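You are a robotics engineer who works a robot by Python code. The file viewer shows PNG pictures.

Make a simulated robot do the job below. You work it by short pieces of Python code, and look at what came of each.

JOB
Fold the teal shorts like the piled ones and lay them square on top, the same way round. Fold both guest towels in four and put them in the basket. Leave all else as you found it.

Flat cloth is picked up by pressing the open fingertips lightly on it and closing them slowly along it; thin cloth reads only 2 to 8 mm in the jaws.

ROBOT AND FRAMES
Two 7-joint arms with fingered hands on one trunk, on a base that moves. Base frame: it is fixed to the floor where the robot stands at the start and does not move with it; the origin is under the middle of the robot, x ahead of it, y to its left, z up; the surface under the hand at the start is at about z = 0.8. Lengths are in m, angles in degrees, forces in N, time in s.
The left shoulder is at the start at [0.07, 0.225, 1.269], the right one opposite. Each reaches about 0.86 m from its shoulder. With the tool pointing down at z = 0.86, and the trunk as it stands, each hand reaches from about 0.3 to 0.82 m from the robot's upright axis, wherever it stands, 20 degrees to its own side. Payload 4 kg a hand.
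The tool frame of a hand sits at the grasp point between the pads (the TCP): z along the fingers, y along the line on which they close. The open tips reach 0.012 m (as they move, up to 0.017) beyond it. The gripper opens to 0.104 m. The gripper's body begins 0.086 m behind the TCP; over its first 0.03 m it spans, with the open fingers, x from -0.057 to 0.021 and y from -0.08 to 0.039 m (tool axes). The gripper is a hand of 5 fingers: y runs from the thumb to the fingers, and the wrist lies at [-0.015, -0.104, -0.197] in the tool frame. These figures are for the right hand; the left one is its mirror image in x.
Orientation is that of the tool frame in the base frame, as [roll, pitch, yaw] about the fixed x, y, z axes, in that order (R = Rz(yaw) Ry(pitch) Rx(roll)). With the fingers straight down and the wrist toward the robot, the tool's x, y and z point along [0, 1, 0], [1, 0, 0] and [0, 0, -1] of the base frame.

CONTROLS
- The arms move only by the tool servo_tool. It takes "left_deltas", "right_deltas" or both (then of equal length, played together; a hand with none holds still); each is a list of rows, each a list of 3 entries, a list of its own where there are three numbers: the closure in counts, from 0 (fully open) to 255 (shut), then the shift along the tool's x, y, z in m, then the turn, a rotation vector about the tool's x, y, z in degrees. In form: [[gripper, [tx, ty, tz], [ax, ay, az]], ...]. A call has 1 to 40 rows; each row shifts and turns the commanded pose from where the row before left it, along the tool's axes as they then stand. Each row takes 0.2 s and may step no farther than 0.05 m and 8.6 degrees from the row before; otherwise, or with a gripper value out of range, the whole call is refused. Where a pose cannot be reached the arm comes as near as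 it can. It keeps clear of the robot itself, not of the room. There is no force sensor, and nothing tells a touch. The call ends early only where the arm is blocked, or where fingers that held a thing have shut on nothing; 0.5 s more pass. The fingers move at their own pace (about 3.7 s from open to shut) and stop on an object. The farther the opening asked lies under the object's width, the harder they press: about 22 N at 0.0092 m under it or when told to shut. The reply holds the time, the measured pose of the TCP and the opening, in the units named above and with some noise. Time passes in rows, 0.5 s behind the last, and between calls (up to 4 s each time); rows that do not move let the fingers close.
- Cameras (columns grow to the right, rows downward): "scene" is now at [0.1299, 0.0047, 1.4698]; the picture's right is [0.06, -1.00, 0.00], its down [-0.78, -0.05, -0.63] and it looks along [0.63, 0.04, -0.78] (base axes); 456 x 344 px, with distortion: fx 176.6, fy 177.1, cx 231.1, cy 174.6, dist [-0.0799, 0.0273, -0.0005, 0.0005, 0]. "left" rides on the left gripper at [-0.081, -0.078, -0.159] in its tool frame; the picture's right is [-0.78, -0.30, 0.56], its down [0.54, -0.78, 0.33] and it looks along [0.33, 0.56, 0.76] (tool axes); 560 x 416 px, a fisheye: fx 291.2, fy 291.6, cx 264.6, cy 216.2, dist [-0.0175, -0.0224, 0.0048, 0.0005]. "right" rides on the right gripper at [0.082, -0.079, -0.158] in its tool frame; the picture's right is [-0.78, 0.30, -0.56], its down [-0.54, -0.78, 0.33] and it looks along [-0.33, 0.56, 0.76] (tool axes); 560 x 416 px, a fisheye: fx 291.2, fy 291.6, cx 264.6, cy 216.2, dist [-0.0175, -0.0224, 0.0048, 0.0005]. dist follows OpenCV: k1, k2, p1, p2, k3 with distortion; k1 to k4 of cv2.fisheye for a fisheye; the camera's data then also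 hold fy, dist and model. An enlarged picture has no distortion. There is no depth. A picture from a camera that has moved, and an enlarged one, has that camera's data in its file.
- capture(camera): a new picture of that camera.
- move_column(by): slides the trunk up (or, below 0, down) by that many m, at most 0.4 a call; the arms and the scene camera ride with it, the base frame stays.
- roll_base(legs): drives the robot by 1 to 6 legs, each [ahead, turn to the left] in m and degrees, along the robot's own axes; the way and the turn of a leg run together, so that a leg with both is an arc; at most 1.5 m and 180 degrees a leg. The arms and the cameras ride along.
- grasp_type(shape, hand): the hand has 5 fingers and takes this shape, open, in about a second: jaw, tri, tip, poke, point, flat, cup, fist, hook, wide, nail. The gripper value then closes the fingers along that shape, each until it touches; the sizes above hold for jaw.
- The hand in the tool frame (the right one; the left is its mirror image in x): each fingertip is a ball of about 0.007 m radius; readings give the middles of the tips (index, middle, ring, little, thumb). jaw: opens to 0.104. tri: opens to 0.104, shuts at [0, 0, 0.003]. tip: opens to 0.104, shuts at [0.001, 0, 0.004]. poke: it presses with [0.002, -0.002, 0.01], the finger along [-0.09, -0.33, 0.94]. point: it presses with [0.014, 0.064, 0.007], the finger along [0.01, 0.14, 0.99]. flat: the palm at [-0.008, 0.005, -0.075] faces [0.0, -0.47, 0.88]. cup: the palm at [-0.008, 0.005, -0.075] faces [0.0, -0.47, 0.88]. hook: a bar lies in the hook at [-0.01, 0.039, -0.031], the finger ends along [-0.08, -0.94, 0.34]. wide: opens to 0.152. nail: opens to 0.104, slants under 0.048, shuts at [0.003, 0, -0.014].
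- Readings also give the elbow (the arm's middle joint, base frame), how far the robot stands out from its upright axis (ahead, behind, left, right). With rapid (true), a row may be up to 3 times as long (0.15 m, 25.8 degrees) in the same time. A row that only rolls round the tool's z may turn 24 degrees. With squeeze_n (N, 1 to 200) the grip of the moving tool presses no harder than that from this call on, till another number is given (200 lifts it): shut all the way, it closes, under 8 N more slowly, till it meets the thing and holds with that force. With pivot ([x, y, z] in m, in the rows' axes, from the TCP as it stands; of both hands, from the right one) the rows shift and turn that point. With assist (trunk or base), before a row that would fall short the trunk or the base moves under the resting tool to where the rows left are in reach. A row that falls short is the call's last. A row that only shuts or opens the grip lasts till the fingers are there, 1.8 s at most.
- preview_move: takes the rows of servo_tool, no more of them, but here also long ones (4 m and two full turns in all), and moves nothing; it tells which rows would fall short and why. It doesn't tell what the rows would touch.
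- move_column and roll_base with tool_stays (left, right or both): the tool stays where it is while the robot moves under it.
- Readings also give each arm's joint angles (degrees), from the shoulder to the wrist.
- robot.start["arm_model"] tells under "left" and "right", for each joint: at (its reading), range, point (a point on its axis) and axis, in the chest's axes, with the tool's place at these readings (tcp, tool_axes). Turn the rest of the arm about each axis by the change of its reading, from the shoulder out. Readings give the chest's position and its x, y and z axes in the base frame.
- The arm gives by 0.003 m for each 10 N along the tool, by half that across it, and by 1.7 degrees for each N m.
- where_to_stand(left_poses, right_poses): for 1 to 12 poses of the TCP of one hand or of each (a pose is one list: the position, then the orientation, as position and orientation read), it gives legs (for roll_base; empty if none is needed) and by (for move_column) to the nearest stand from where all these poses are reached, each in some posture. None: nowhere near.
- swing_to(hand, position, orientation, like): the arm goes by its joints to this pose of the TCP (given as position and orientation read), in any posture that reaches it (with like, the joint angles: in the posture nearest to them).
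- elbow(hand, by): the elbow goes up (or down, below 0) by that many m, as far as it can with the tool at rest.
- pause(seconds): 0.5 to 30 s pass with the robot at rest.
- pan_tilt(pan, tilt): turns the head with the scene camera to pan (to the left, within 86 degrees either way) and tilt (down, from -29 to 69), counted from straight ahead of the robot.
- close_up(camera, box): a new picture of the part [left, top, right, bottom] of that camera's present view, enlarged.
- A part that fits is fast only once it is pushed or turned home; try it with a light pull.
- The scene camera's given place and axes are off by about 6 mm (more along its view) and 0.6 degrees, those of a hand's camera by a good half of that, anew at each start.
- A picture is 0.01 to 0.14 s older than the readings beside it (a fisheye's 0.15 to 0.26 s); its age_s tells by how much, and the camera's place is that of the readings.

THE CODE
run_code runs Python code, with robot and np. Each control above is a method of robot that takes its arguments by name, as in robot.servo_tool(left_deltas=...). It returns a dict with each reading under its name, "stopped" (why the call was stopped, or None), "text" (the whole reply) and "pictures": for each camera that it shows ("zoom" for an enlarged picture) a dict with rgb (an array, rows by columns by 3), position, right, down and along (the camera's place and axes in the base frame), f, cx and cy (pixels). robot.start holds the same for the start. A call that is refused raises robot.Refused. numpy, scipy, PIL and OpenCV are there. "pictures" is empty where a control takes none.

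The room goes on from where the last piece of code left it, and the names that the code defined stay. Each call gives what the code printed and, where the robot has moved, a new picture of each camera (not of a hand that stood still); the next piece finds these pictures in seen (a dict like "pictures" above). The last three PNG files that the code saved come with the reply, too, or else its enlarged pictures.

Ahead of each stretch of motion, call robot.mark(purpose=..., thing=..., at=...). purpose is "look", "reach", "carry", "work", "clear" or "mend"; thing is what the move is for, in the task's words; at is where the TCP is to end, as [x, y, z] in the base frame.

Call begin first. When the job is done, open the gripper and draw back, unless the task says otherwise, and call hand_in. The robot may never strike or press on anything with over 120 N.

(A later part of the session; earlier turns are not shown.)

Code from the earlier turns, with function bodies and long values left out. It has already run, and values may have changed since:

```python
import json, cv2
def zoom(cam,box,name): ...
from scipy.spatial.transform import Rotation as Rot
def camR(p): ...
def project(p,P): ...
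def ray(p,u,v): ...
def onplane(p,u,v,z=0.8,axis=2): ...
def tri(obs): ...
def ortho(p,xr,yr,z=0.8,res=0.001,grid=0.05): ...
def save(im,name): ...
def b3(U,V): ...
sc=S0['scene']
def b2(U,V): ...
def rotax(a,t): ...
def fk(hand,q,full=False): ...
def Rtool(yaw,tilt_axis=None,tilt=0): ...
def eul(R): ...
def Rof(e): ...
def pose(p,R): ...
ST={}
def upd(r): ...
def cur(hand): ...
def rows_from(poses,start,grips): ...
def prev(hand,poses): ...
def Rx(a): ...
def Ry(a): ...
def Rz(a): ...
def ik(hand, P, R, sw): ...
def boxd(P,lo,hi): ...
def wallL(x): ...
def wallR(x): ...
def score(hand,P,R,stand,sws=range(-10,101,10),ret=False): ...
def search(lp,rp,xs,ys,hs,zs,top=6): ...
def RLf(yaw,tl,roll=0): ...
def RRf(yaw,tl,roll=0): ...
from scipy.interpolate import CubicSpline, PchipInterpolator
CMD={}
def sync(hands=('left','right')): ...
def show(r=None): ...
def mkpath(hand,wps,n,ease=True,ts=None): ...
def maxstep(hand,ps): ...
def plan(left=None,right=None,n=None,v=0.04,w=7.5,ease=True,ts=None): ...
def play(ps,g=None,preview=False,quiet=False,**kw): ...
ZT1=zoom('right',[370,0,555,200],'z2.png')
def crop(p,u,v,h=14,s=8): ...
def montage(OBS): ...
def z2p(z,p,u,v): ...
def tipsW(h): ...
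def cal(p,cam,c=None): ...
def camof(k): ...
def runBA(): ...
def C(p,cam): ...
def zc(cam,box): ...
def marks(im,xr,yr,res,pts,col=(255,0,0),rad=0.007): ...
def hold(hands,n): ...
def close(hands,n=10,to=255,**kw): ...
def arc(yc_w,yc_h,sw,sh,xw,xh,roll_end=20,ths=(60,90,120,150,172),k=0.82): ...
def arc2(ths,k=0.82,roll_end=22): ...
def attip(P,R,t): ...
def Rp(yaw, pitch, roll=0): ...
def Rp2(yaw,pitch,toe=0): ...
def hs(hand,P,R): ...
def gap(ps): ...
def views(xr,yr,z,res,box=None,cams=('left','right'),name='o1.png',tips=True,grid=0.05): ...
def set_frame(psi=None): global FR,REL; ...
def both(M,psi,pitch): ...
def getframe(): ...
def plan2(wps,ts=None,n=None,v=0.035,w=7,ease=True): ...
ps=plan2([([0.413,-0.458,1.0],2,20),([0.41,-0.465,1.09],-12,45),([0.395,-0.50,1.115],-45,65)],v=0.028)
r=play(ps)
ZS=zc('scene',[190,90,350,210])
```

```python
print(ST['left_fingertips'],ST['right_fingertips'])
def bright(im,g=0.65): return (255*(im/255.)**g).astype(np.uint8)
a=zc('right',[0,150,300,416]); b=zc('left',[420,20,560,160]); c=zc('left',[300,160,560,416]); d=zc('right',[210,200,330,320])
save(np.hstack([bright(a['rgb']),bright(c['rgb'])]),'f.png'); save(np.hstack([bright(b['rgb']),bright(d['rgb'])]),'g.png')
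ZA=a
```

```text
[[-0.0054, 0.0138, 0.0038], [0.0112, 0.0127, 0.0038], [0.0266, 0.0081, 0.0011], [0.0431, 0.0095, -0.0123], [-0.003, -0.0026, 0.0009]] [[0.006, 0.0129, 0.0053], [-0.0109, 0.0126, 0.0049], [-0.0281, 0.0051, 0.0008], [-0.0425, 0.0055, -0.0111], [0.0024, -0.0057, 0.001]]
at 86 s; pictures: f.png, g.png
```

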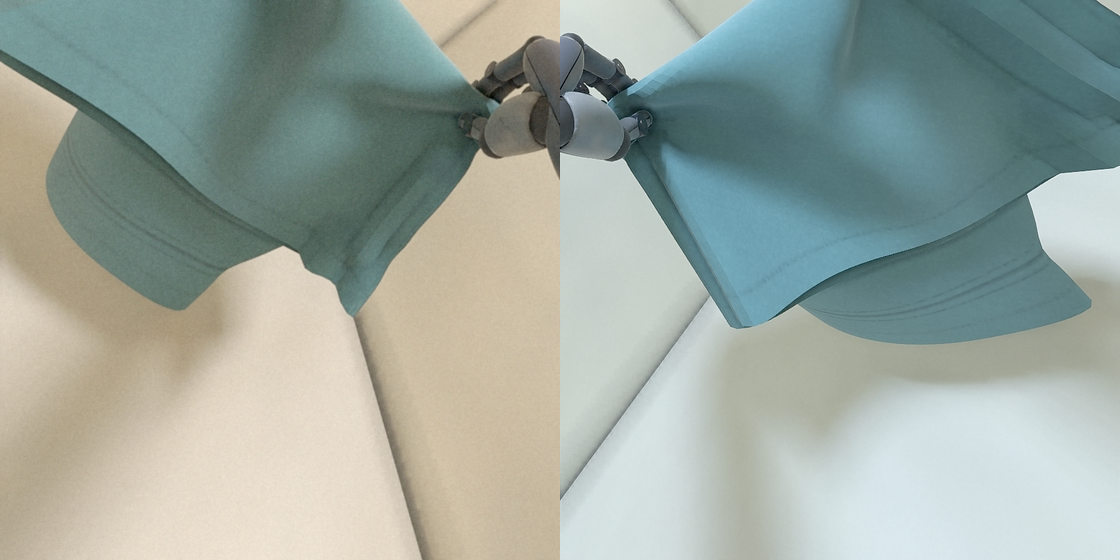

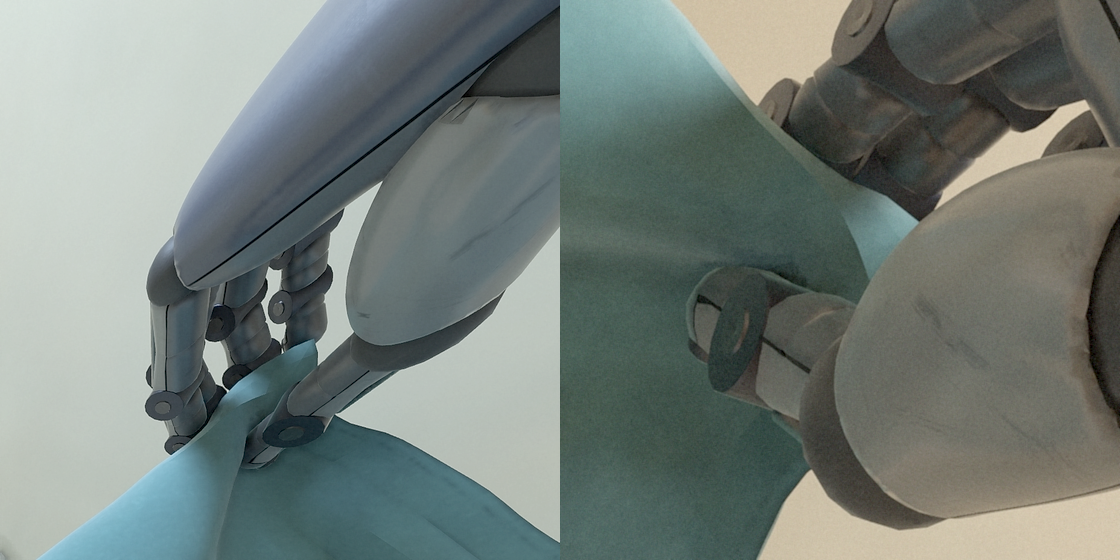

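```python
print('waist low corner',tri([(C(a,'right'),185,308),(C(c,'left'),530,305)]))
def stand():
    c=ST['chest position']; return (c[0],c[1],ST['robot x, y, heading'][2],c[2])
def elbows(hand,P,R,st,sws=(-10,0,10,20,30,40,50,60),to=None):
    x,y,h,cz=st; Rb=Rz(np.radians(h)); o=np.array([x,y,cz])
    for sw in sws:
        s=ik(hand,Rb.T@(P-o),Rb.T@R,sw)
        if s is None: print('out of reach'); return
        e2='' if to is None else (Rz(np.radians(to[2]))@s[1]+[to[0],to[1],to[3]]).round(3)
        print(sw,s[0].round(0),'E',(Rb@s[1]+o).round(3),e2)
st2=(-0.177,-0.05,18,1.2735)
elbows('left',*CMD['left'],stand(),to=st2)
for M,pi in [([0.40,0.123,1.07],72),([0.29,0.123,0.95],58),([0.19,0.123,0.85],45),([0.14,0.123,0.89],45)]:
    print(M); elbows('left',*both(M,-1,pi)['left'],st2,sws=(0,15,30,45))
```

```text
waist low corner (array([ 0.39000128, -0.58256753,  0.85659072]), array([0.0012, 0.0012]))
-10 [  4. -17. -14. 114.  11. -21. -30.] E [ 0.113 -0.081  0.961] [-0.109  0.105  0.961]
0 [  7.  -9. -20. 114.  -7. -21.  -6.] E [ 0.146 -0.052  0.953] [-0.109  0.149  0.953]
10 [ 10.  -1. -25. 114. -22. -23.  17.] E [ 0.183 -0.026  0.952] [-0.105  0.193  0.952]
20 [ 14.   6. -31. 114. -34. -27.  35.] E [ 0.221 -0.003  0.957] [-0.098  0.237  0.957]
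30 [ 18.  13. -38. 114. -40. -32.  49.] E [0.259 0.016 0.97 ] [-0.088  0.279  0.97 ]
40 [ 24.  19. -45. 114. -44. -38.  60.] E [0.297 0.031 0.989] [-0.075  0.317  0.989]
50 [ 30.  24. -53. 114. -46. -44.  69.] E [0.333 0.041 1.014] [-0.059  0.351  1.014]
60 [ 38.  28. -62. 114. -47. -51.  77.] E [0.365 0.046 1.044] [-0.042  0.379  1.044]
[0.4, 0.123, 1.07]
0 [  8.  -3.  -6. 100.  91. -16. -93.] E [-0.11   0.188  0.95 ] 
15 [  11.    8.  -16.  100.  115.   -4. -108.] E [-0.118  0.248  0.955] 
30 [ 15.  18. -27. 100. -99.  -9. 115.] E [-0.116  0.306  0.972] 
45 [ 22.  28. -40. 100. -87. -20. 112.] E [-0.106  0.359  1.002] 
[0.29, 0.123, 0.95]
0 [-12.  -0.  -3. 110.  84. -20. -87.] E [-0.228  0.168  0.947] 
15 [-11.  12. -12. 110.  88.  -7. -83.] E [-0.239  0.232  0.952] 
30 [ -7.  23. -22. 110. -89.  -5. 102.] E [-0.237  0.295  0.967] 
45 [ -1.  33. -35. 110. -84. -18. 106.] E [-0.221  0.353  0.992] 
[0.19, 0.123, 0.85]
0 [-27.  -0.   2. 111.  86. -25. -92.] E [-0.306  0.143  0.971] 
15 [-27.  12.  -7. 111.  94. -12. -92.] E [-0.322  0.206  0.975] 
30 [ -24.   23.  -16.  111. -150.   -2.  159.] E [-0.322  0.271  0.987] 
45 [-19.  34. -28. 111. -92. -14. 110.] E [-0.306  0.332  1.005] 
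[0.14, 0.123, 0.89]
0 [-37.  -3.   7. 123.  83. -30. -88.] E [-0.348  0.118  0.997] 
15 [-37.  10.  -1. 123.  86. -16. -85.] E [-0.37   0.185  1.003] 
30 [-36.  23.  -9. 123.  91.  -3. -82.] E [-0.375  0.255  1.015] 
45 [-33.  35. -19. 123. -88. -11. 103.] E [-0.362  0.322  1.033]
at 86 s; pictures: none, as the robot has not moved
```

```python
robot.mark(purpose='carry',thing='teal shorts, to the pile',at=[0.35,0.07,1.117])
r=upd(robot.elbow(hand='left',by=-0.118)); show(r); print(ST['stands out'])
if ST['stands out'][2]<0.36:
    r=upd(robot.roll_base(legs=[[-0.175,48]])); sync(); show(r)
    print(getframe())
```

```text
left [ 0.4651 -0.43    1.1172] [115.0, -5.0, 42.9] w 0.0073 g 255 err mm [0.7 0.5 2.2] q [15.7, 8.3, -33.7, 114.0, -36.1, -29.8, 39.9] elb [0.236, 0.004, 0.962]
right [ 0.326  -0.5694  1.1166] [116.2, 16.4, 52.5] w 0.0043 g 255 err mm [0.4 0.1 1.6] q [1.2, 15.4, -20.3, 130.4, -42.3, -39.6, 30.0] elb [-0.127, -0.439, 0.954]
base [-0.0521, -0.1315, -31.6] chest [-0.049, -0.1289, 1.2732] t 87.6
[0.62, 0.27, 0.33, 0.37]
left [0.3489 0.072  1.1174] [115.0, -5.0, 90.7] w 0.0073 g 255 err mm [0. 0. 0.] q [15.7, 8.2, -33.8, 114.0, -36.3, -29.8, 40.0] elb [-0.126, 0.194, 0.962]
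right [ 0.3582 -0.124   1.1169] [116.3, 16.4, 100.8] w 0.0043 g 255 err mm [0. 0. 0.] q [1.3, 15.8, -20.2, 130.5, -41.6, -39.5, 29.9] elb [-0.041, -0.375, 0.954]
base [-0.2224, -0.1082, 16.7] chest [-0.2197, -0.1058, 1.2732] t 90.7
(array([ 0.35355, -0.026  ,  1.11715]), np.float64(3.0328037910353234), np.float64(64.90255210521364))
at 91 s; pictures: scene, right, left
```

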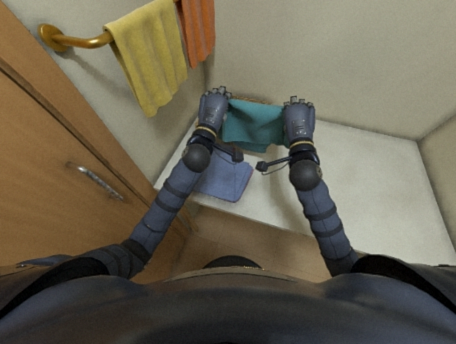

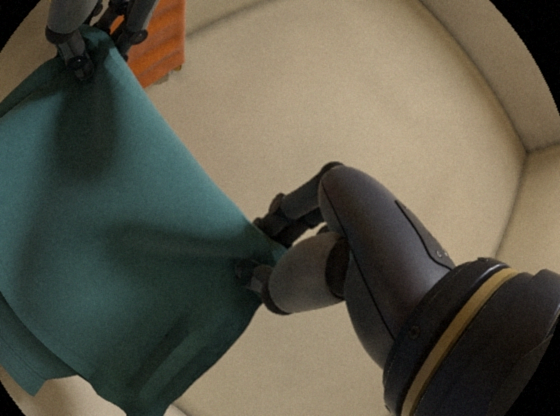

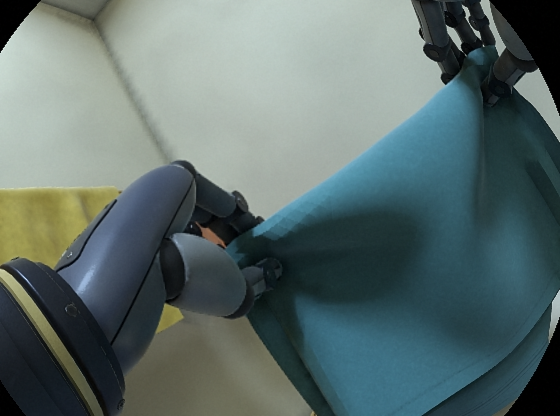

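```python
SC8,L8,R8=seen['scene'],seen['left'],seen['right']
ZH=zc('scene',[20,0,260,230]); save(cv2.resize(ZH['rgb'],None,fx=2,fy=2,interpolation=cv2.INTER_CUBIC),'g.png')
s8=C(SC8,'scene')
for uv in [(70,167),(123,198)]:
    print([onplane(s8,*uv,z=y,axis=1).round(3) for y in (0.28,0.30,0.32,0.36)])
ZY=zc('left',[0,170,230,380]); save(ZY['rgb'],'f.png')
print('yel low far',tri([(C(L8,'left'),184,319),(s8,187,84)]))
print('yel top far',tri([(C(L8,'left'),119,190),(C(ZT1,'right'),310,250)]))
print('yel low near',tri([(s8,148,116),(C(sc,'scene'),*b3(310,735))]))
```

```text
[array([-0.019,  0.28 ,  1.194]), array([-0.013,  0.3  ,  1.179]), array([-0.008,  0.32 ,  1.163]), array([0.002, 0.36 , 1.133])]
[array([-1.000e-03,  2.800e-01,  1.011e+00]), array([0.005, 0.3  , 0.985]), array([0.012, 0.32 , 0.96 ]), array([0.024, 0.36 , 0.909])]
yel low far (array([0.40902087, 0.22698604, 1.12555544]), array([0.0054, 0.0054]))
yel top far (array([0.44046151, 0.24352294, 1.3362029 ]), array([0.0049, 0.0049]))
yel low near (array([0.20400236, 0.25185189, 1.14112884]), array([0.0041, 0.0041]))
at 93 s; pictures: g.png, f.png
```

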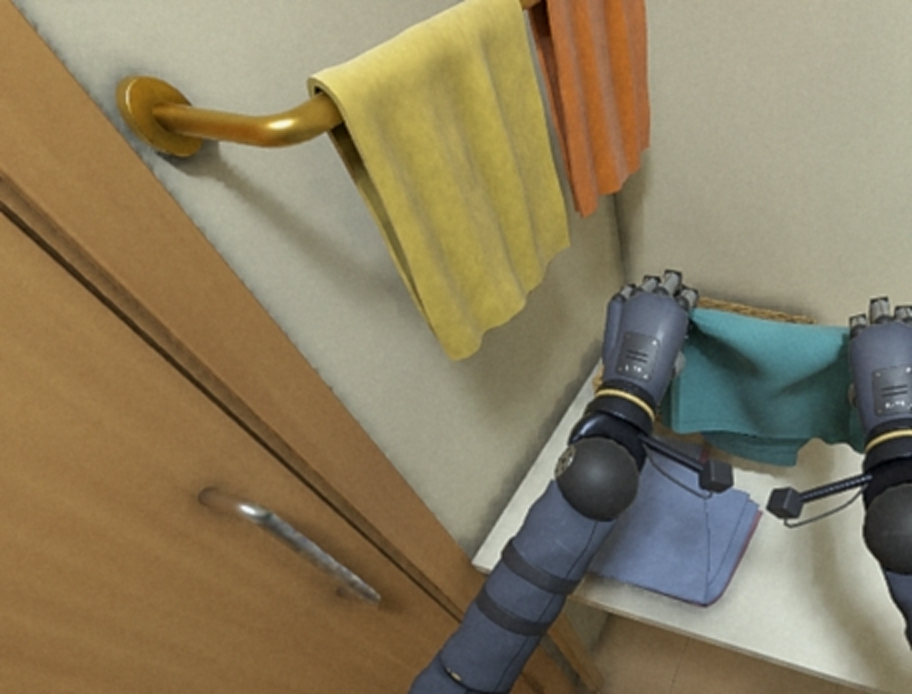

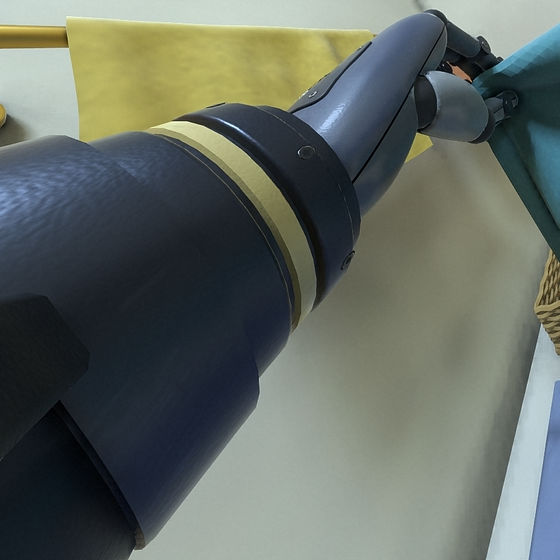

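```python
ZS=zc('scene',[200,95,310,175]); a=zc('right',[0,150,300,416]); c=zc('left',[300,160,560,416])
save(np.hstack([bright(a['rgb']),bright(c['rgb'])]),'f.png'); save(cv2.resize(ZS['rgb'],None,fx=2,fy=2,interpolation=cv2.INTER_CUBIC),'g.png')
print(tri([(C(a,'right'),185,308),(C(c,'left'),530,305),(C(ZH,'scene'),*b2(795,465))]))
print(tri([(C(a,'right'),185,308),(C(ZH,'scene'),*b2(795,465))]))
print(getframe())
```

```text
(array([ 0.39837373, -0.08369221,  0.86609218]), array([0.0029, 0.0022, 0.0043]))
(array([ 0.35741304, -0.08413216,  0.90899424]), array([0.0005, 0.0005]))
(array([ 0.35355, -0.026  ,  1.11715]), np.float64(3.0328037910353234), np.float64(64.90255210521364))
at 93 s; pictures: f.png, g.png
```

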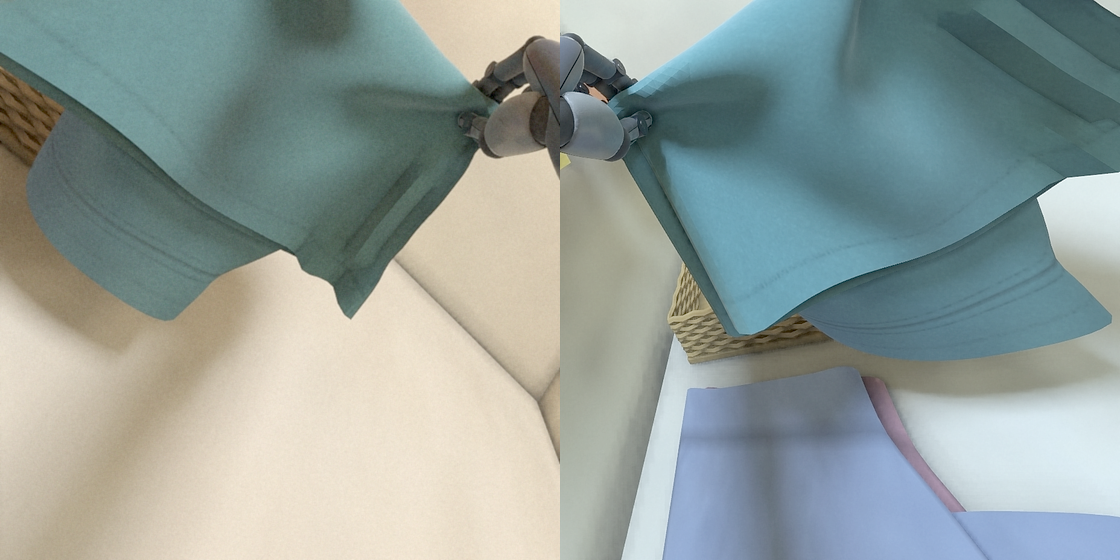

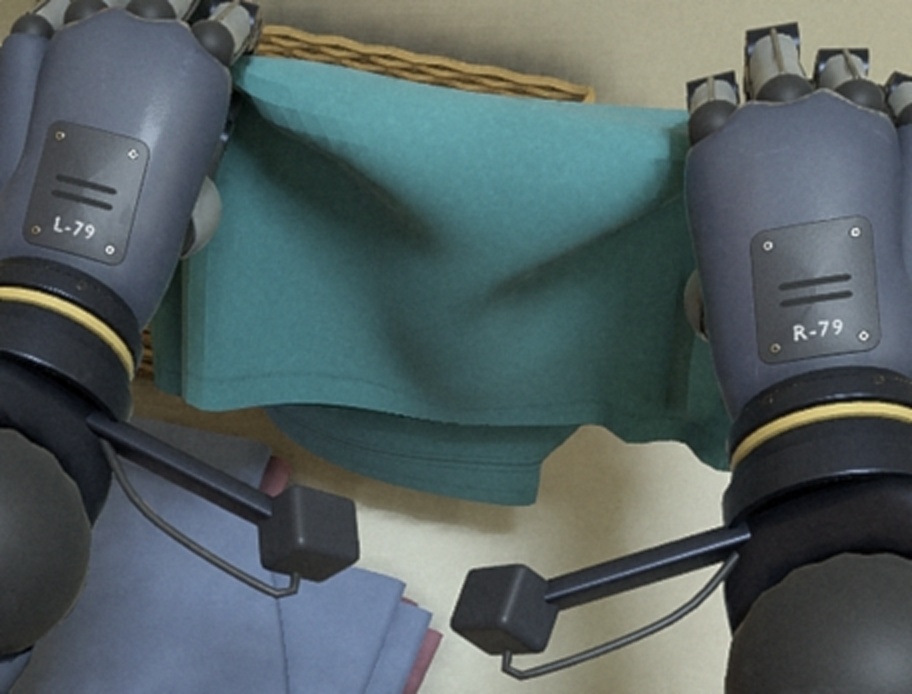

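```python
A_,C_,S_=C(a,'right'),C(c,'left'),C(ZS,'scene')
print('waist R corner',tri([(A_,172,320),(C_,1112-560,321),(S_,*b2(535,504))]))
print('waist R seam',tri([(A_,216,276),(C_,1056-560,258),(S_,*b2(541,463))]))
print('hem inner upper',tri([(C_,738-560,333),(S_,*b2(200,409))]))
print('hem outer',tri([(A_,350,318),(S_,*b2(728,470))]))
print('pile waistR',tri([(C_,857-560,367),(S_,*b2(271,455))]), onplane(C_,857-560,367,z=0.823), onplane(C_,689-560,388,z=0.823))
for z in (0.86,0.87,0.88):
    print(z,[onplane(C_,u-560,v,z=z).round(3)[:2].tolist() for u,v in [(805,318),(850,350),(930,361),(1020,352),(1112,321)]])
    print(z,[onplane(A_,u,v,z=z).round(3)[:2].tolist() for u,v in [(60,113),(26,180),(45,235),(100,285),(172,320)]])
```

```text
waist R corner (array([ 0.4017021 , -0.08532646,  0.85509289]), array([0.0016, 0.0006, 0.0013]))
waist R seam (array([ 0.38597896, -0.08266534,  0.90596814]), array([0.0008, 0.0013, 0.0014]))
hem inner upper (array([0.29053723, 0.06547469, 0.99974739]), array([0.0009, 0.0009]))
hem outer (array([ 0.35661026, -0.16599512,  0.95927194]), array([0.0001, 0.0001]))
pile waistR (array([0.39948718, 0.06194194, 0.85275235]), array([0.0022, 0.0022])) [0.42946662 0.07104519 0.823     ] [0.43722362 0.26471719 0.823     ]
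0.86 [[0.441, 0.089], [0.408, 0.06], [0.392, 0.013], [0.389, -0.035], [0.397, -0.083]]
0.86 [[0.459, 0.119], [0.409, 0.057], [0.394, 0.013], [0.391, -0.035], [0.399, -0.085]]
0.87 [[0.43, 0.085], [0.398, 0.057], [0.383, 0.012], [0.381, -0.034], [0.387, -0.08]]
0.87 [[0.447, 0.11], [0.399, 0.051], [0.384, 0.009], [0.381, -0.037], [0.389, -0.085]]
0.88 [[0.419, 0.081], [0.388, 0.054], [0.374, 0.011], [0.372, -0.033], [0.378, -0.077]]
0.88 [[0.434, 0.102], [0.389, 0.045], [0.374, 0.005], [0.372, -0.039], [0.379, -0.085]]
at 93 s; pictures: none, as the robot has not moved
```

```python
ps=plan2([([0.355,0.04,1.105],6,82),([0.366,0.124,1.092],9,90)],v=0.018)
play(ps,preview=True)
for i in (len(ps['left'])//2,-1):
    elbows('left',*ps['left'][i],stand(),sws=(0,15,30,45)); print()
elbows('right',*ps['right'][-1],stand(),sws=(0,15,30,45))
c_,r_=hs('left',*ps['left'][-1]); print(np.c_[c_[:,0],c_[:,1]+r_,c_[:,2]+r_].round(3))
```

```text
12 rows: every row is in reach
0 [   5.   -4.  -10.  102.  161.  -14. -169.] E [-0.163  0.117  0.947] 
15 [   8.    7.  -20.  102. -144.  -16.  144.] E [-0.165  0.178  0.95 ] 
30 [  13.   17.  -31.  102. -115.  -25.  122.] E [-0.157  0.237  0.966] 
45 [  20.   26.  -44.  102. -100.  -37.  115.] E [-0.141  0.29   0.994] 

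0 [   9.   -1.   -3.   92.  163.  -27. -167.] E [-0.147  0.142  0.95 ] 
15 [  10.    9.  -14.   92. -165.  -27.  168.] E [-0.156  0.197  0.955] 
30 [  14.   19.  -25.   92. -138.  -33.  149.] E [-0.156  0.251  0.972] 
45 [  20.   28.  -39.   92. -119.  -41.  137.] E [-0.146  0.299  0.998] 

0 [   6.   -9.  -20.   93. -160.  -26.  126.] E [-0.053 -0.232  0.952] 
15 [  11.    1.  -30.   93. -133.  -33.  107.] E [-0.015 -0.274  0.952] 
30 [  17.   10.  -41.   93. -115.  -42.   97.] E [ 0.028 -0.31   0.964] 
45 [  25.   17.  -54.   93. -102.  -53.   92.] E [ 0.074 -0.335  0.987] 
[[0.329 0.262 1.166]
 [0.269 0.263 1.158]
 [0.234 0.264 1.115]
 [0.199 0.26  1.07 ]
 [0.152 0.262 1.036]
 [0.33  0.24  1.07 ]
 [0.281 0.239 1.072]
 [0.2   0.145 1.025]
 [0.193 0.176 1.02 ]]
at 93 s; pictures: scene
```

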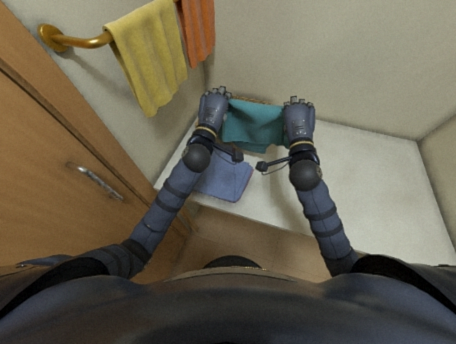

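```python
ps=plan2([([0.358,0.04,1.107],6,74),([0.372,0.124,1.094],9,78)],v=0.018)
robot.mark(purpose='carry',thing='teal shorts, onto the pile',at=ps['left'][-1][0].tolist())
r=play(ps)
ZS=zc('scene',[150,70,300,200]); a=zc('right',[0,150,300,416]); c=zc('left',[300,160,560,416])
save(np.hstack([bright(a['rgb']),bright(c['rgb'])]),'f.png'); save(cv2.resize(ZS['rgb'],None,fx=2,fy=2,interpolation=cv2.INTER_CUBIC),'g.png')
```

```text
left [0.3569 0.2209 1.0937] [101.9, -5.5, 97.7] w 0.0073 g 255 err mm [ 0.4 -0.1 -0.3] q [8.4, -0.2, -3.6, 101.0, -49.6, 9.0, 46.8] elb [-0.151, 0.147, 0.95]
right [0.388  0.027  1.0936] [102.6, 17.2, 102.5] w 0.0043 g 255 err mm [ 0.5 -0.  -0.4] q [20.1, 12.3, -44.6, 101.1, -83.5, -42.2, 72.6] elb [0.047, -0.321, 0.973]
base [-0.2224, -0.1082, 16.7] chest [-0.2195, -0.106, 1.2737] t 95.7
at 96 s; pictures: scene, right, left, f.png, g.png
```

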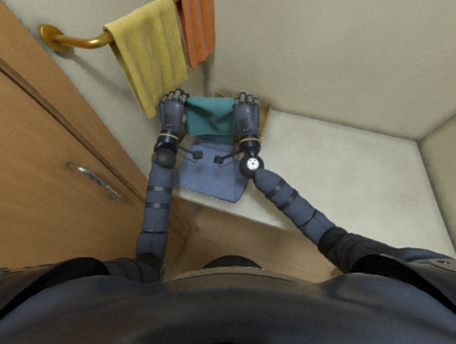

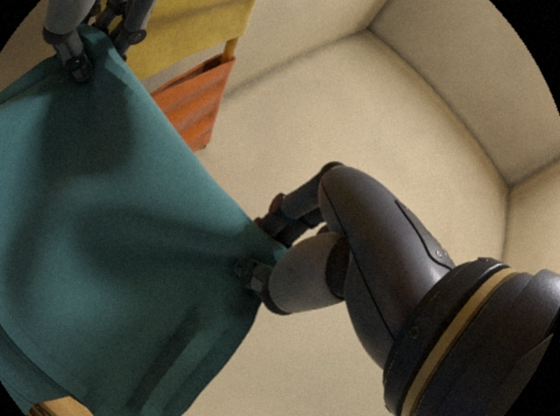

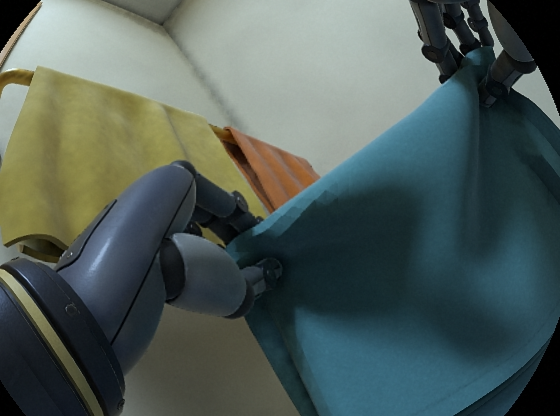

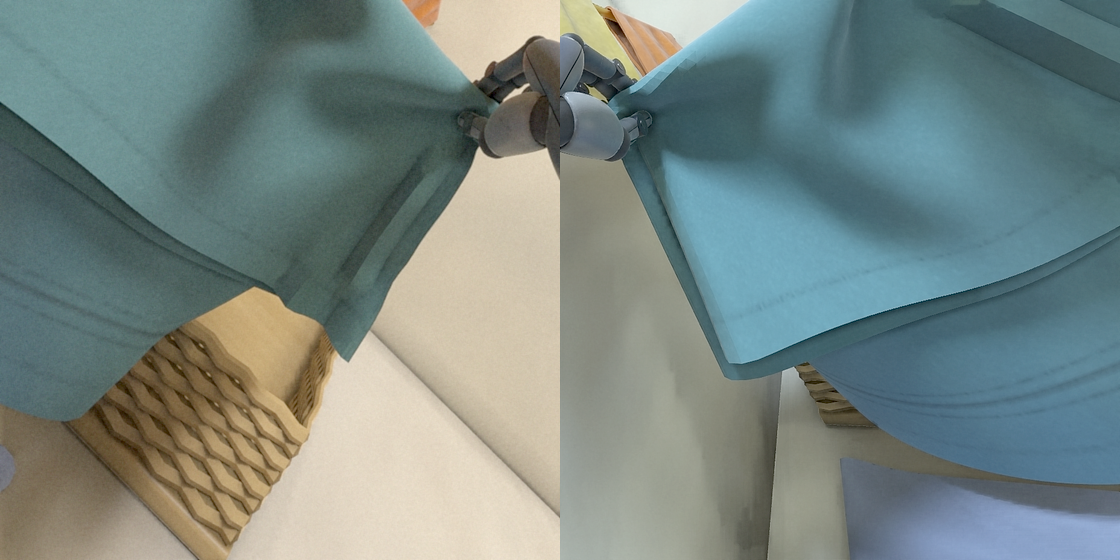

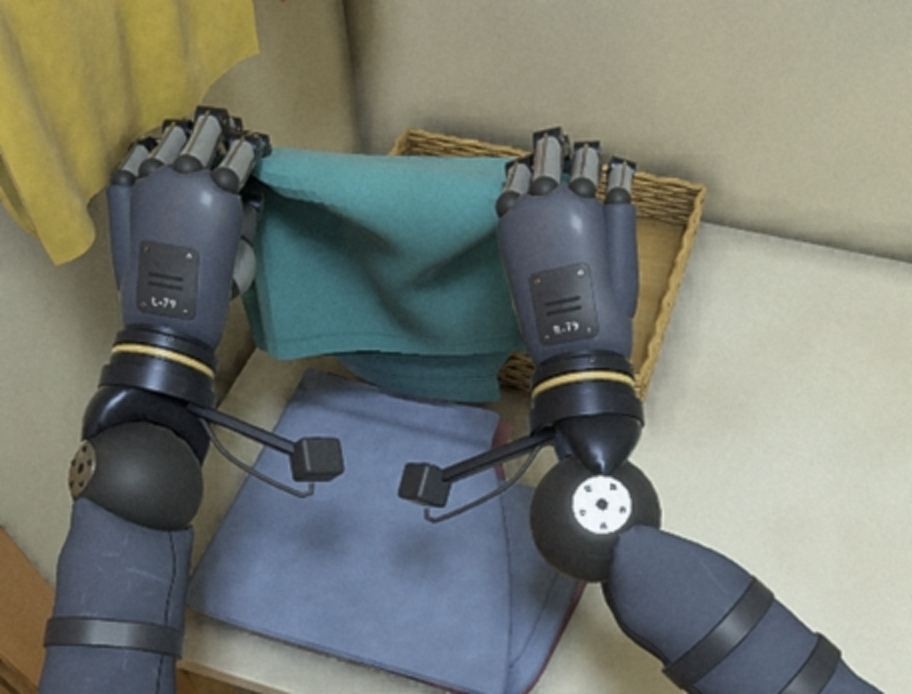

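```python
A_,C_,S_=C(a,'right'),C(c,'left'),C(ZS,'scene')
print('waist R corner',tri([(A_,78,418),(S_,*b2(498,401))]), onplane(A_,78,418,z=0.835),onplane(S_,*b2(498,401),z=0.835))
print('pile',[onplane(S_,*b2(*uv),z=0.823).round(3) for uv in [(497,411),(308,369),(187,606),(507,693)]])
print([onplane(C_,u-560,v,z=0.835).round(3)[:2].tolist() for u,v in [(808,366),(850,415),(930,458),(1020,478),(1110,485)]])
def twist(ps,deg):
    n=len(ps['left']); 
    return {h:[(P,Rz(np.radians(deg*(i+1)/n))@R) for i,(P,R) in enumerate(p)] for h,p in ps.items()}
W=[([0.362,0.124,1.062],8,76),([0.335,0.124,1.02],6,72),([0.29,0.123,0.965],3,64),([0.23,0.123,0.905],0,54),([0.175,0.123,0.862],-1,46)]
ps=twist(plan2(W,v=0.018),8); play(ps,preview=True); print(gap(ps))
```

```text
waist R corner (array([0.41717653, 0.06917107, 0.85371913]), array([0.0008, 0.0008])) [0.44115827 0.07185117 0.835     ] [0.43247864 0.07296247 0.835     ]
pile [array([0.431, 0.073, 0.823]), array([0.432, 0.261, 0.823]), array([0.165, 0.258, 0.823]), array([ 0.162, -0.01 ,  0.823])]
[[0.492, 0.278], [0.45, 0.246], [0.427, 0.205], [0.421, 0.168], [0.421, 0.138]]
23 rows: every row is in reach
[0.016 0.016 0.016 0.016 0.016 0.017 0.017 0.017 0.017 0.018 0.018 0.018
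 0.019 0.019 0.02  0.02  0.02  0.021 0.021 0.022 0.022 0.023 0.023]
at 96 s; pictures: scene
```

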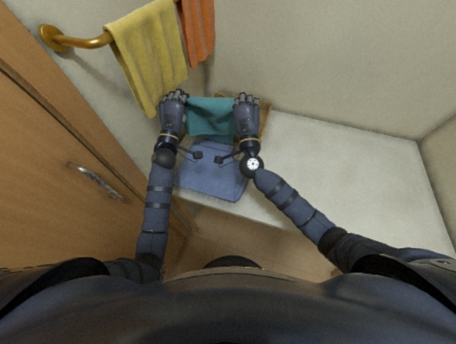

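```python
def twistREL(deg):
    for h in REL: pass
ps=plan2([([0.36,0.124,1.066],8,76),([0.315,0.124,1.015],5,68)],v=0.014)
robot.mark(purpose='carry',thing='teal shorts, onto the pile',at=[0.175,0.221,0.862])
r=play(ps)
ZS=zc('scene',[150,80,300,210]); a=zc('right',[0,150,300,416]); c=zc('left',[270,160,560,416])
save(np.hstack([bright(a['rgb']),bright(c['rgb'])]),'f.png'); save(cv2.resize(ZS['rgb'],None,fx=2,fy=2,interpolation=cv2.INTER_CUBIC),'g.png')
```

```text
left [0.3063 0.2221 1.015 ] [111.9, -5.0, 93.1] w 0.0073 g 255 err mm [-0.1  0.3 -0. ] q [-1.5, 10.4, -7.2, 105.0, -46.0, 5.6, 52.2] elb [-0.221, 0.188, 0.948]
right [0.3246 0.0265 1.0149] [113.0, 16.6, 101.7] w 0.0043 g 255 err mm [ 1.   0.3 -0.1] q [9.0, 8.6, -47.5, 103.4, -84.0, -48.9, 67.5] elb [-0.017, -0.317, 0.951]
base [-0.2224, -0.1082, 16.7] chest [-0.2194, -0.1057, 1.2737] t 99.0
at 99 s; pictures: scene, right, left, f.png, g.png
```

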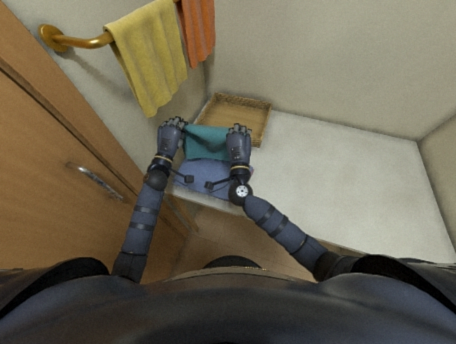

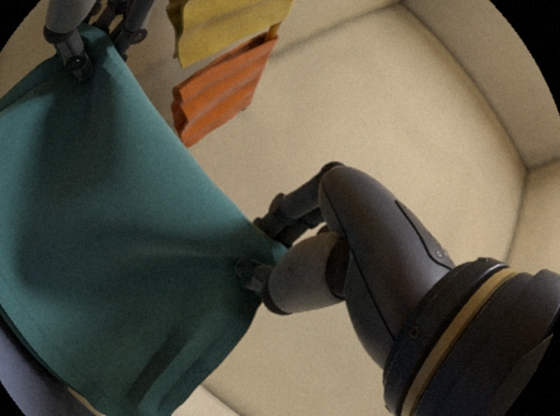

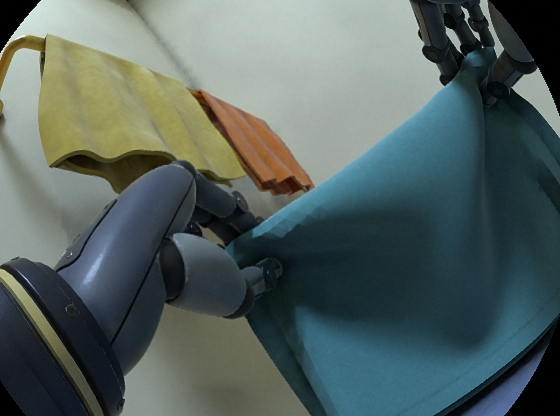

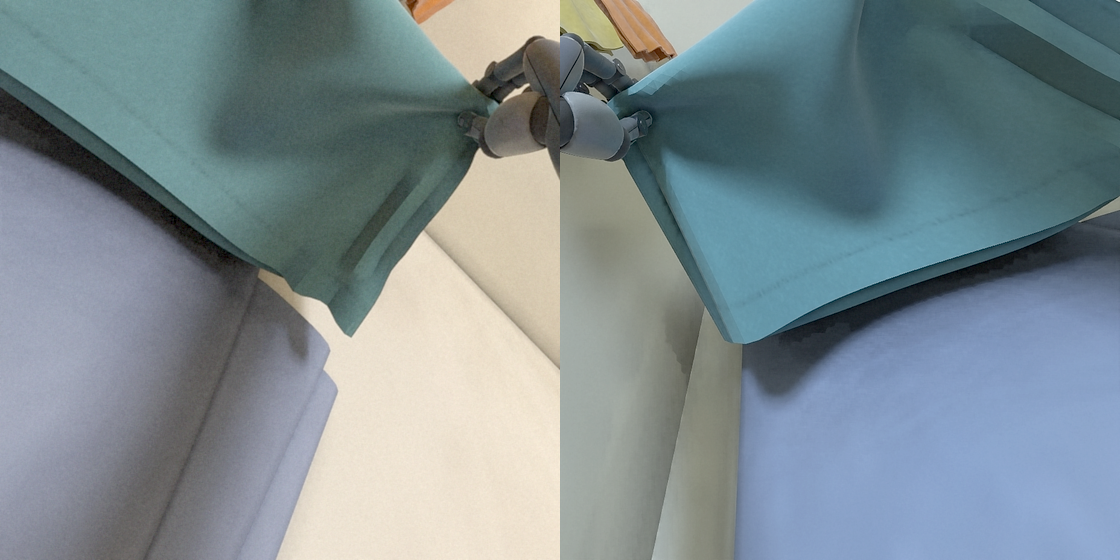

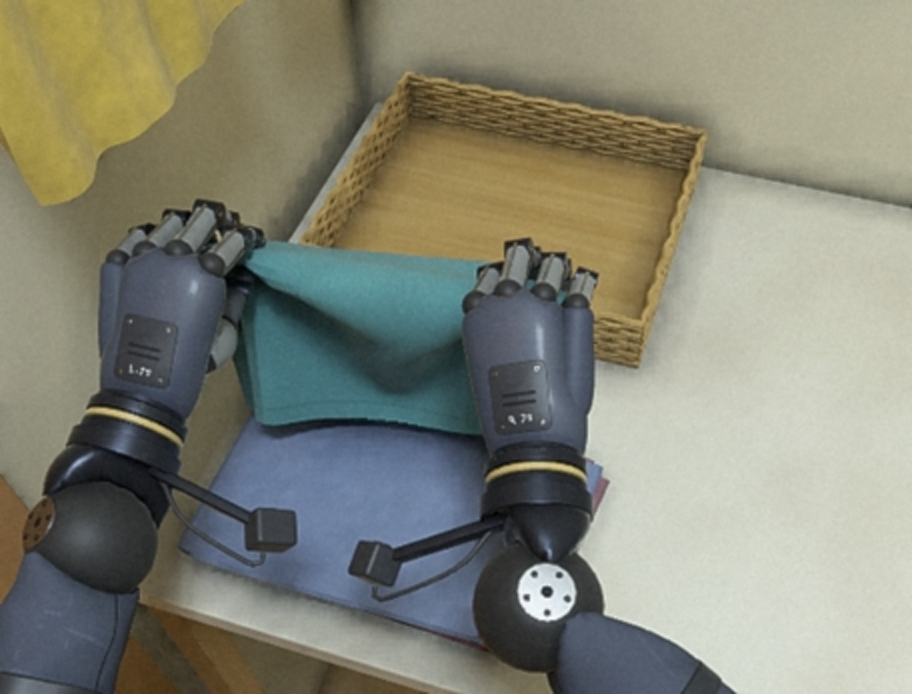

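```python
A_,C_,S_=C(a,'right'),C(c,'left'),C(ZS,'scene')
print('hem inner',tri([(C_,738-560,343),(S_,*b2(264,424))]))
for z in (0.85,0.86,0.87): print(z,'outer',onplane(A_,350,336,z=z).round(3),'mid',onplane(A_,150,205,z=z).round(3),onplane(C_,950-560,275,z=z).round(3),'inner',onplane(C_,738-560,343,z=z).round(3),onplane(S_,*b2(264,424),z=z).round(3))
L9=seen['left']; R9=seen['right']
```

```text
hem inner (array([0.25993169, 0.21906466, 0.88596054]), array([0.0024, 0.0024]))
0.85 outer [ 0.334 -0.023  0.85 ] mid [0.31  0.122 0.85 ] [0.313 0.122 0.85 ] inner [0.3   0.251 0.85 ] [0.284 0.235 0.85 ]
0.86 outer [ 0.319 -0.017  0.86 ] mid [0.297 0.117 0.86 ] [0.3   0.123 0.86 ] inner [0.289 0.243 0.86 ] [0.278 0.23  0.86 ]
0.87 outer [ 0.303 -0.011  0.87 ] mid [0.284 0.113 0.87 ] [0.288 0.123 0.87 ] inner [0.277 0.234 0.87 ] [0.271 0.225 0.87 ]
at 99 s; pictures: none, as the robot has not moved
```

```python
ps=plan2([([0.352,0.123,0.992],2,68),([0.356,0.123,0.972],1,66),([0.315,0.123,0.942],0,60)],v=0.012,ts=[0.38,0.58,1])
play(ps,preview=True)
r=play(ps)
ZS=zc('scene',[150,90,300,220]); a=zc('right',[0,150,300,416]); c=zc('left',[270,160,560,416])
save(np.hstack([bright(a['rgb']),bright(c['rgb'])]),'f.png'); save(cv2.resize(ZS['rgb'],None,fx=2,fy=2,interpolation=cv2.INTER_CUBIC),'g.png')
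```

```text
12 rows: every row is in reach
left [0.3152 0.2203 0.9421] [119.9, -4.8, 87.2] w 0.0073 g 255 err mm [ 0.3 -0.9  0.1] q [0.9, 15.6, -11.5, 95.2, -43.3, 8.5, 54.6] elb [-0.217, 0.218, 0.955]
right [0.3158 0.0251 0.9424] [120.9, 15.5, 98.9] w 0.0042 g 255 err mm [0.7 0.3 0.5] q [5.9, 4.4, -47.3, 95.0, -85.8, -53.3, 71.7] elb [-0.041, -0.299, 0.947]
base [-0.2224, -0.1082, 16.7] chest [-0.2193, -0.1059, 1.2737] t 102.4
at 102 s; pictures: scene, right, left, f.png, g.png
```

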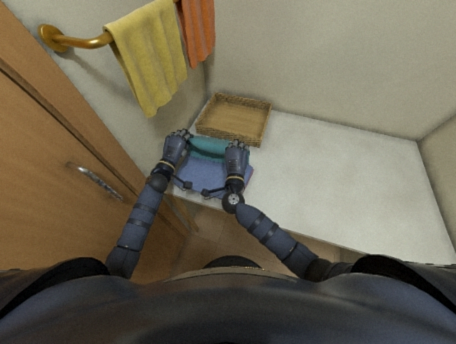

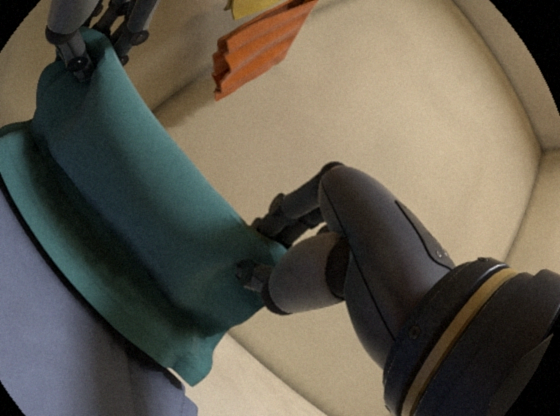

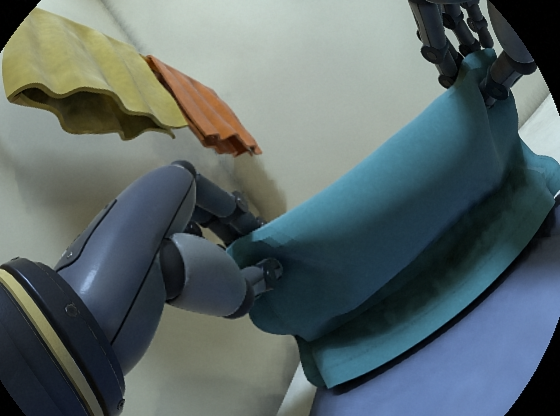

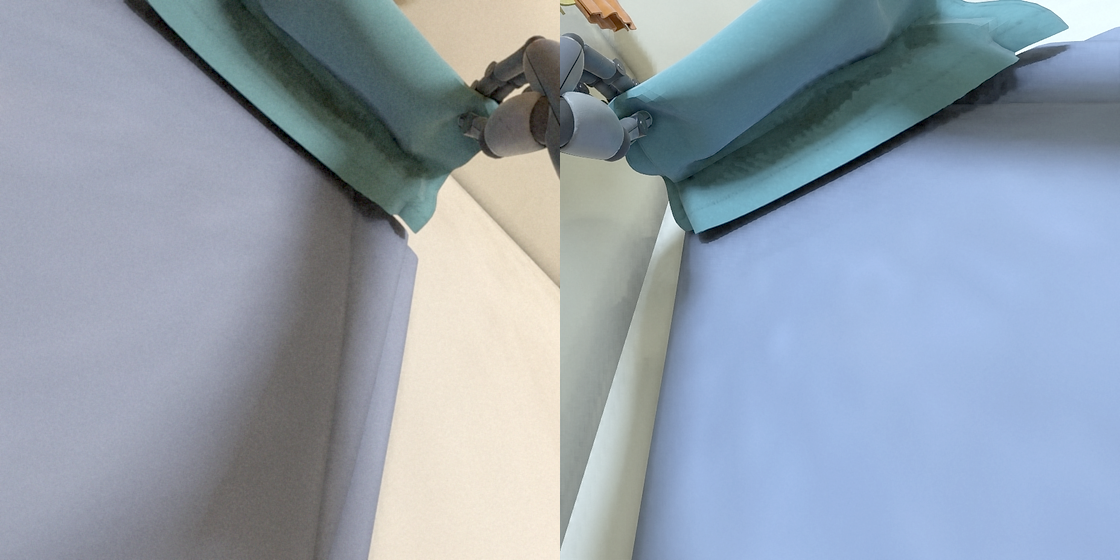

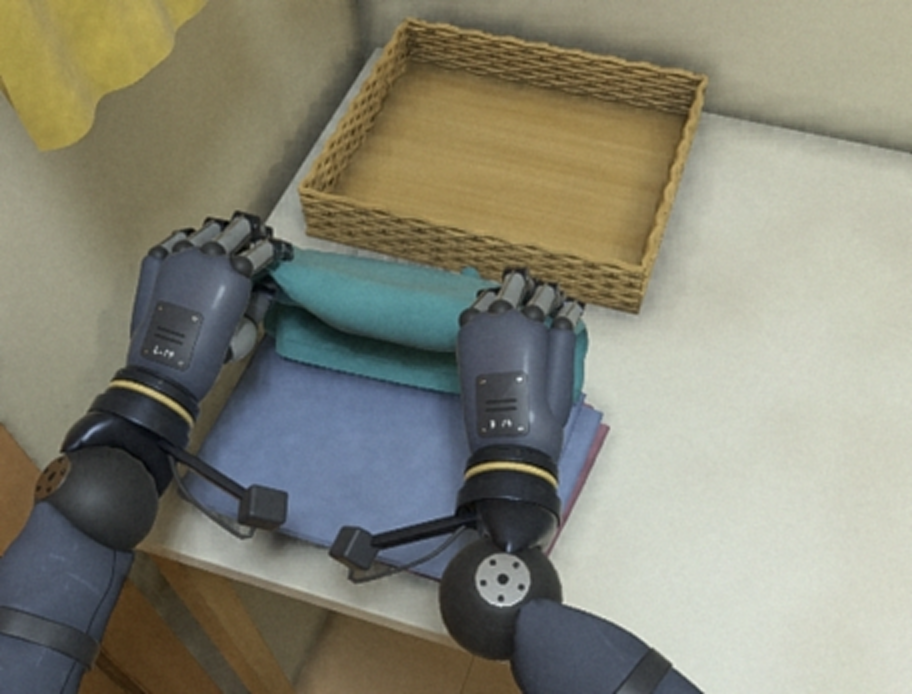

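```python
A_,C_,S_=C(a,'right'),C(c,'left'),C(ZS,'scene')
print('hem inner',tri([(C_,694-560,233),(S_,*b2(278,354))]))
print('hem outer',tri([(C_,1068-560,22),(A_,416,232)]),tri([(C_,1018-560,58),(A_,392,213)]))
for z in (0.826,0.835): print(z,'outer',onplane(A_,416,232,z=z).round(3),'mid',onplane(A_,270,120,z=z).round(3),onplane(C_,870-560,146,z=z).round(3),onplane(S_,*b2(400,383),z=z).round(3),'inner',onplane(C_,694-560,233,z=z).round(3),onplane(S_,*b2(278,354),z=z).round(3))
print('ear',onplane(S_,*b2(470,268),z=0.85).round(3),onplane(S_,*b2(470,268),z=0.83).round(3))
```

```text
hem inner (array([0.30584012, 0.23455503, 0.84521533]), array([0.002, 0.002]))
hem outer (array([ 0.33599264, -0.02275076,  0.83771834]), array([0.0004, 0.0004])) (array([0.33220599, 0.00721075, 0.83632067]), array([0.0011, 0.0011]))
0.826 outer [ 0.36  -0.035  0.826] mid [0.335 0.13  0.826] [0.337 0.097 0.826] [0.318 0.129 0.826] inner [0.339 0.254 0.826] [0.319 0.242 0.826]
0.835 outer [ 0.341 -0.026  0.835] mid [0.318 0.125 0.835] [0.321 0.101 0.835] [0.312 0.126 0.835] inner [0.323 0.246 0.835] [0.313 0.238 0.835]
ear [0.441 0.102 0.85 ] [0.459 0.108 0.83 ]
at 102 s; pictures: none, as the robot has not moved
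```

```python
robot.mark(purpose='mend',thing='teal shorts, straighten the hems',at=[0.27,0.221,0.965])
ps=plan2([([0.312,0.123,0.972],0,58),([0.292,0.123,0.977],0,56),([0.268,0.123,0.963],0,55)],v=0.012)
r=play(ps)
ZS=zc('scene',[150,90,300,220]); a=zc('right',[0,150,300,416]); c=zc('left',[270,160,560,416])
save(np.hstack([bright(a['rgb']),bright(c['rgb'])]),'f.png'); save(cv2.resize(ZS['rgb'],None,fx=2,fy=2,interpolation=cv2.INTER_CUBIC),'g.png')
```

```text
left [0.2685 0.2204 0.963 ] [124.7, -4.5, 86.9] w 0.0073 g 255 err mm [ 0.6 -0.8 -0.1] q [-3.6, 29.9, -18.3, 109.3, -38.2, -5.9, 60.3] elb [-0.261, 0.282, 0.983]
right [0.2688 0.025  0.963 ] [126.2, 14.4, 100.5] w 0.0042 g 255 err mm [0.7 0.2 0.1] q [2.7, 5.0, -51.4, 106.0, -77.1, -59.2, 60.0] elb [-0.058, -0.307, 0.944]
base [-0.2224, -0.1082, 16.7] chest [-0.2197, -0.1058, 1.273] t 105.3
at 105 s; pictures: scene, right, left, f.png, g.png
```

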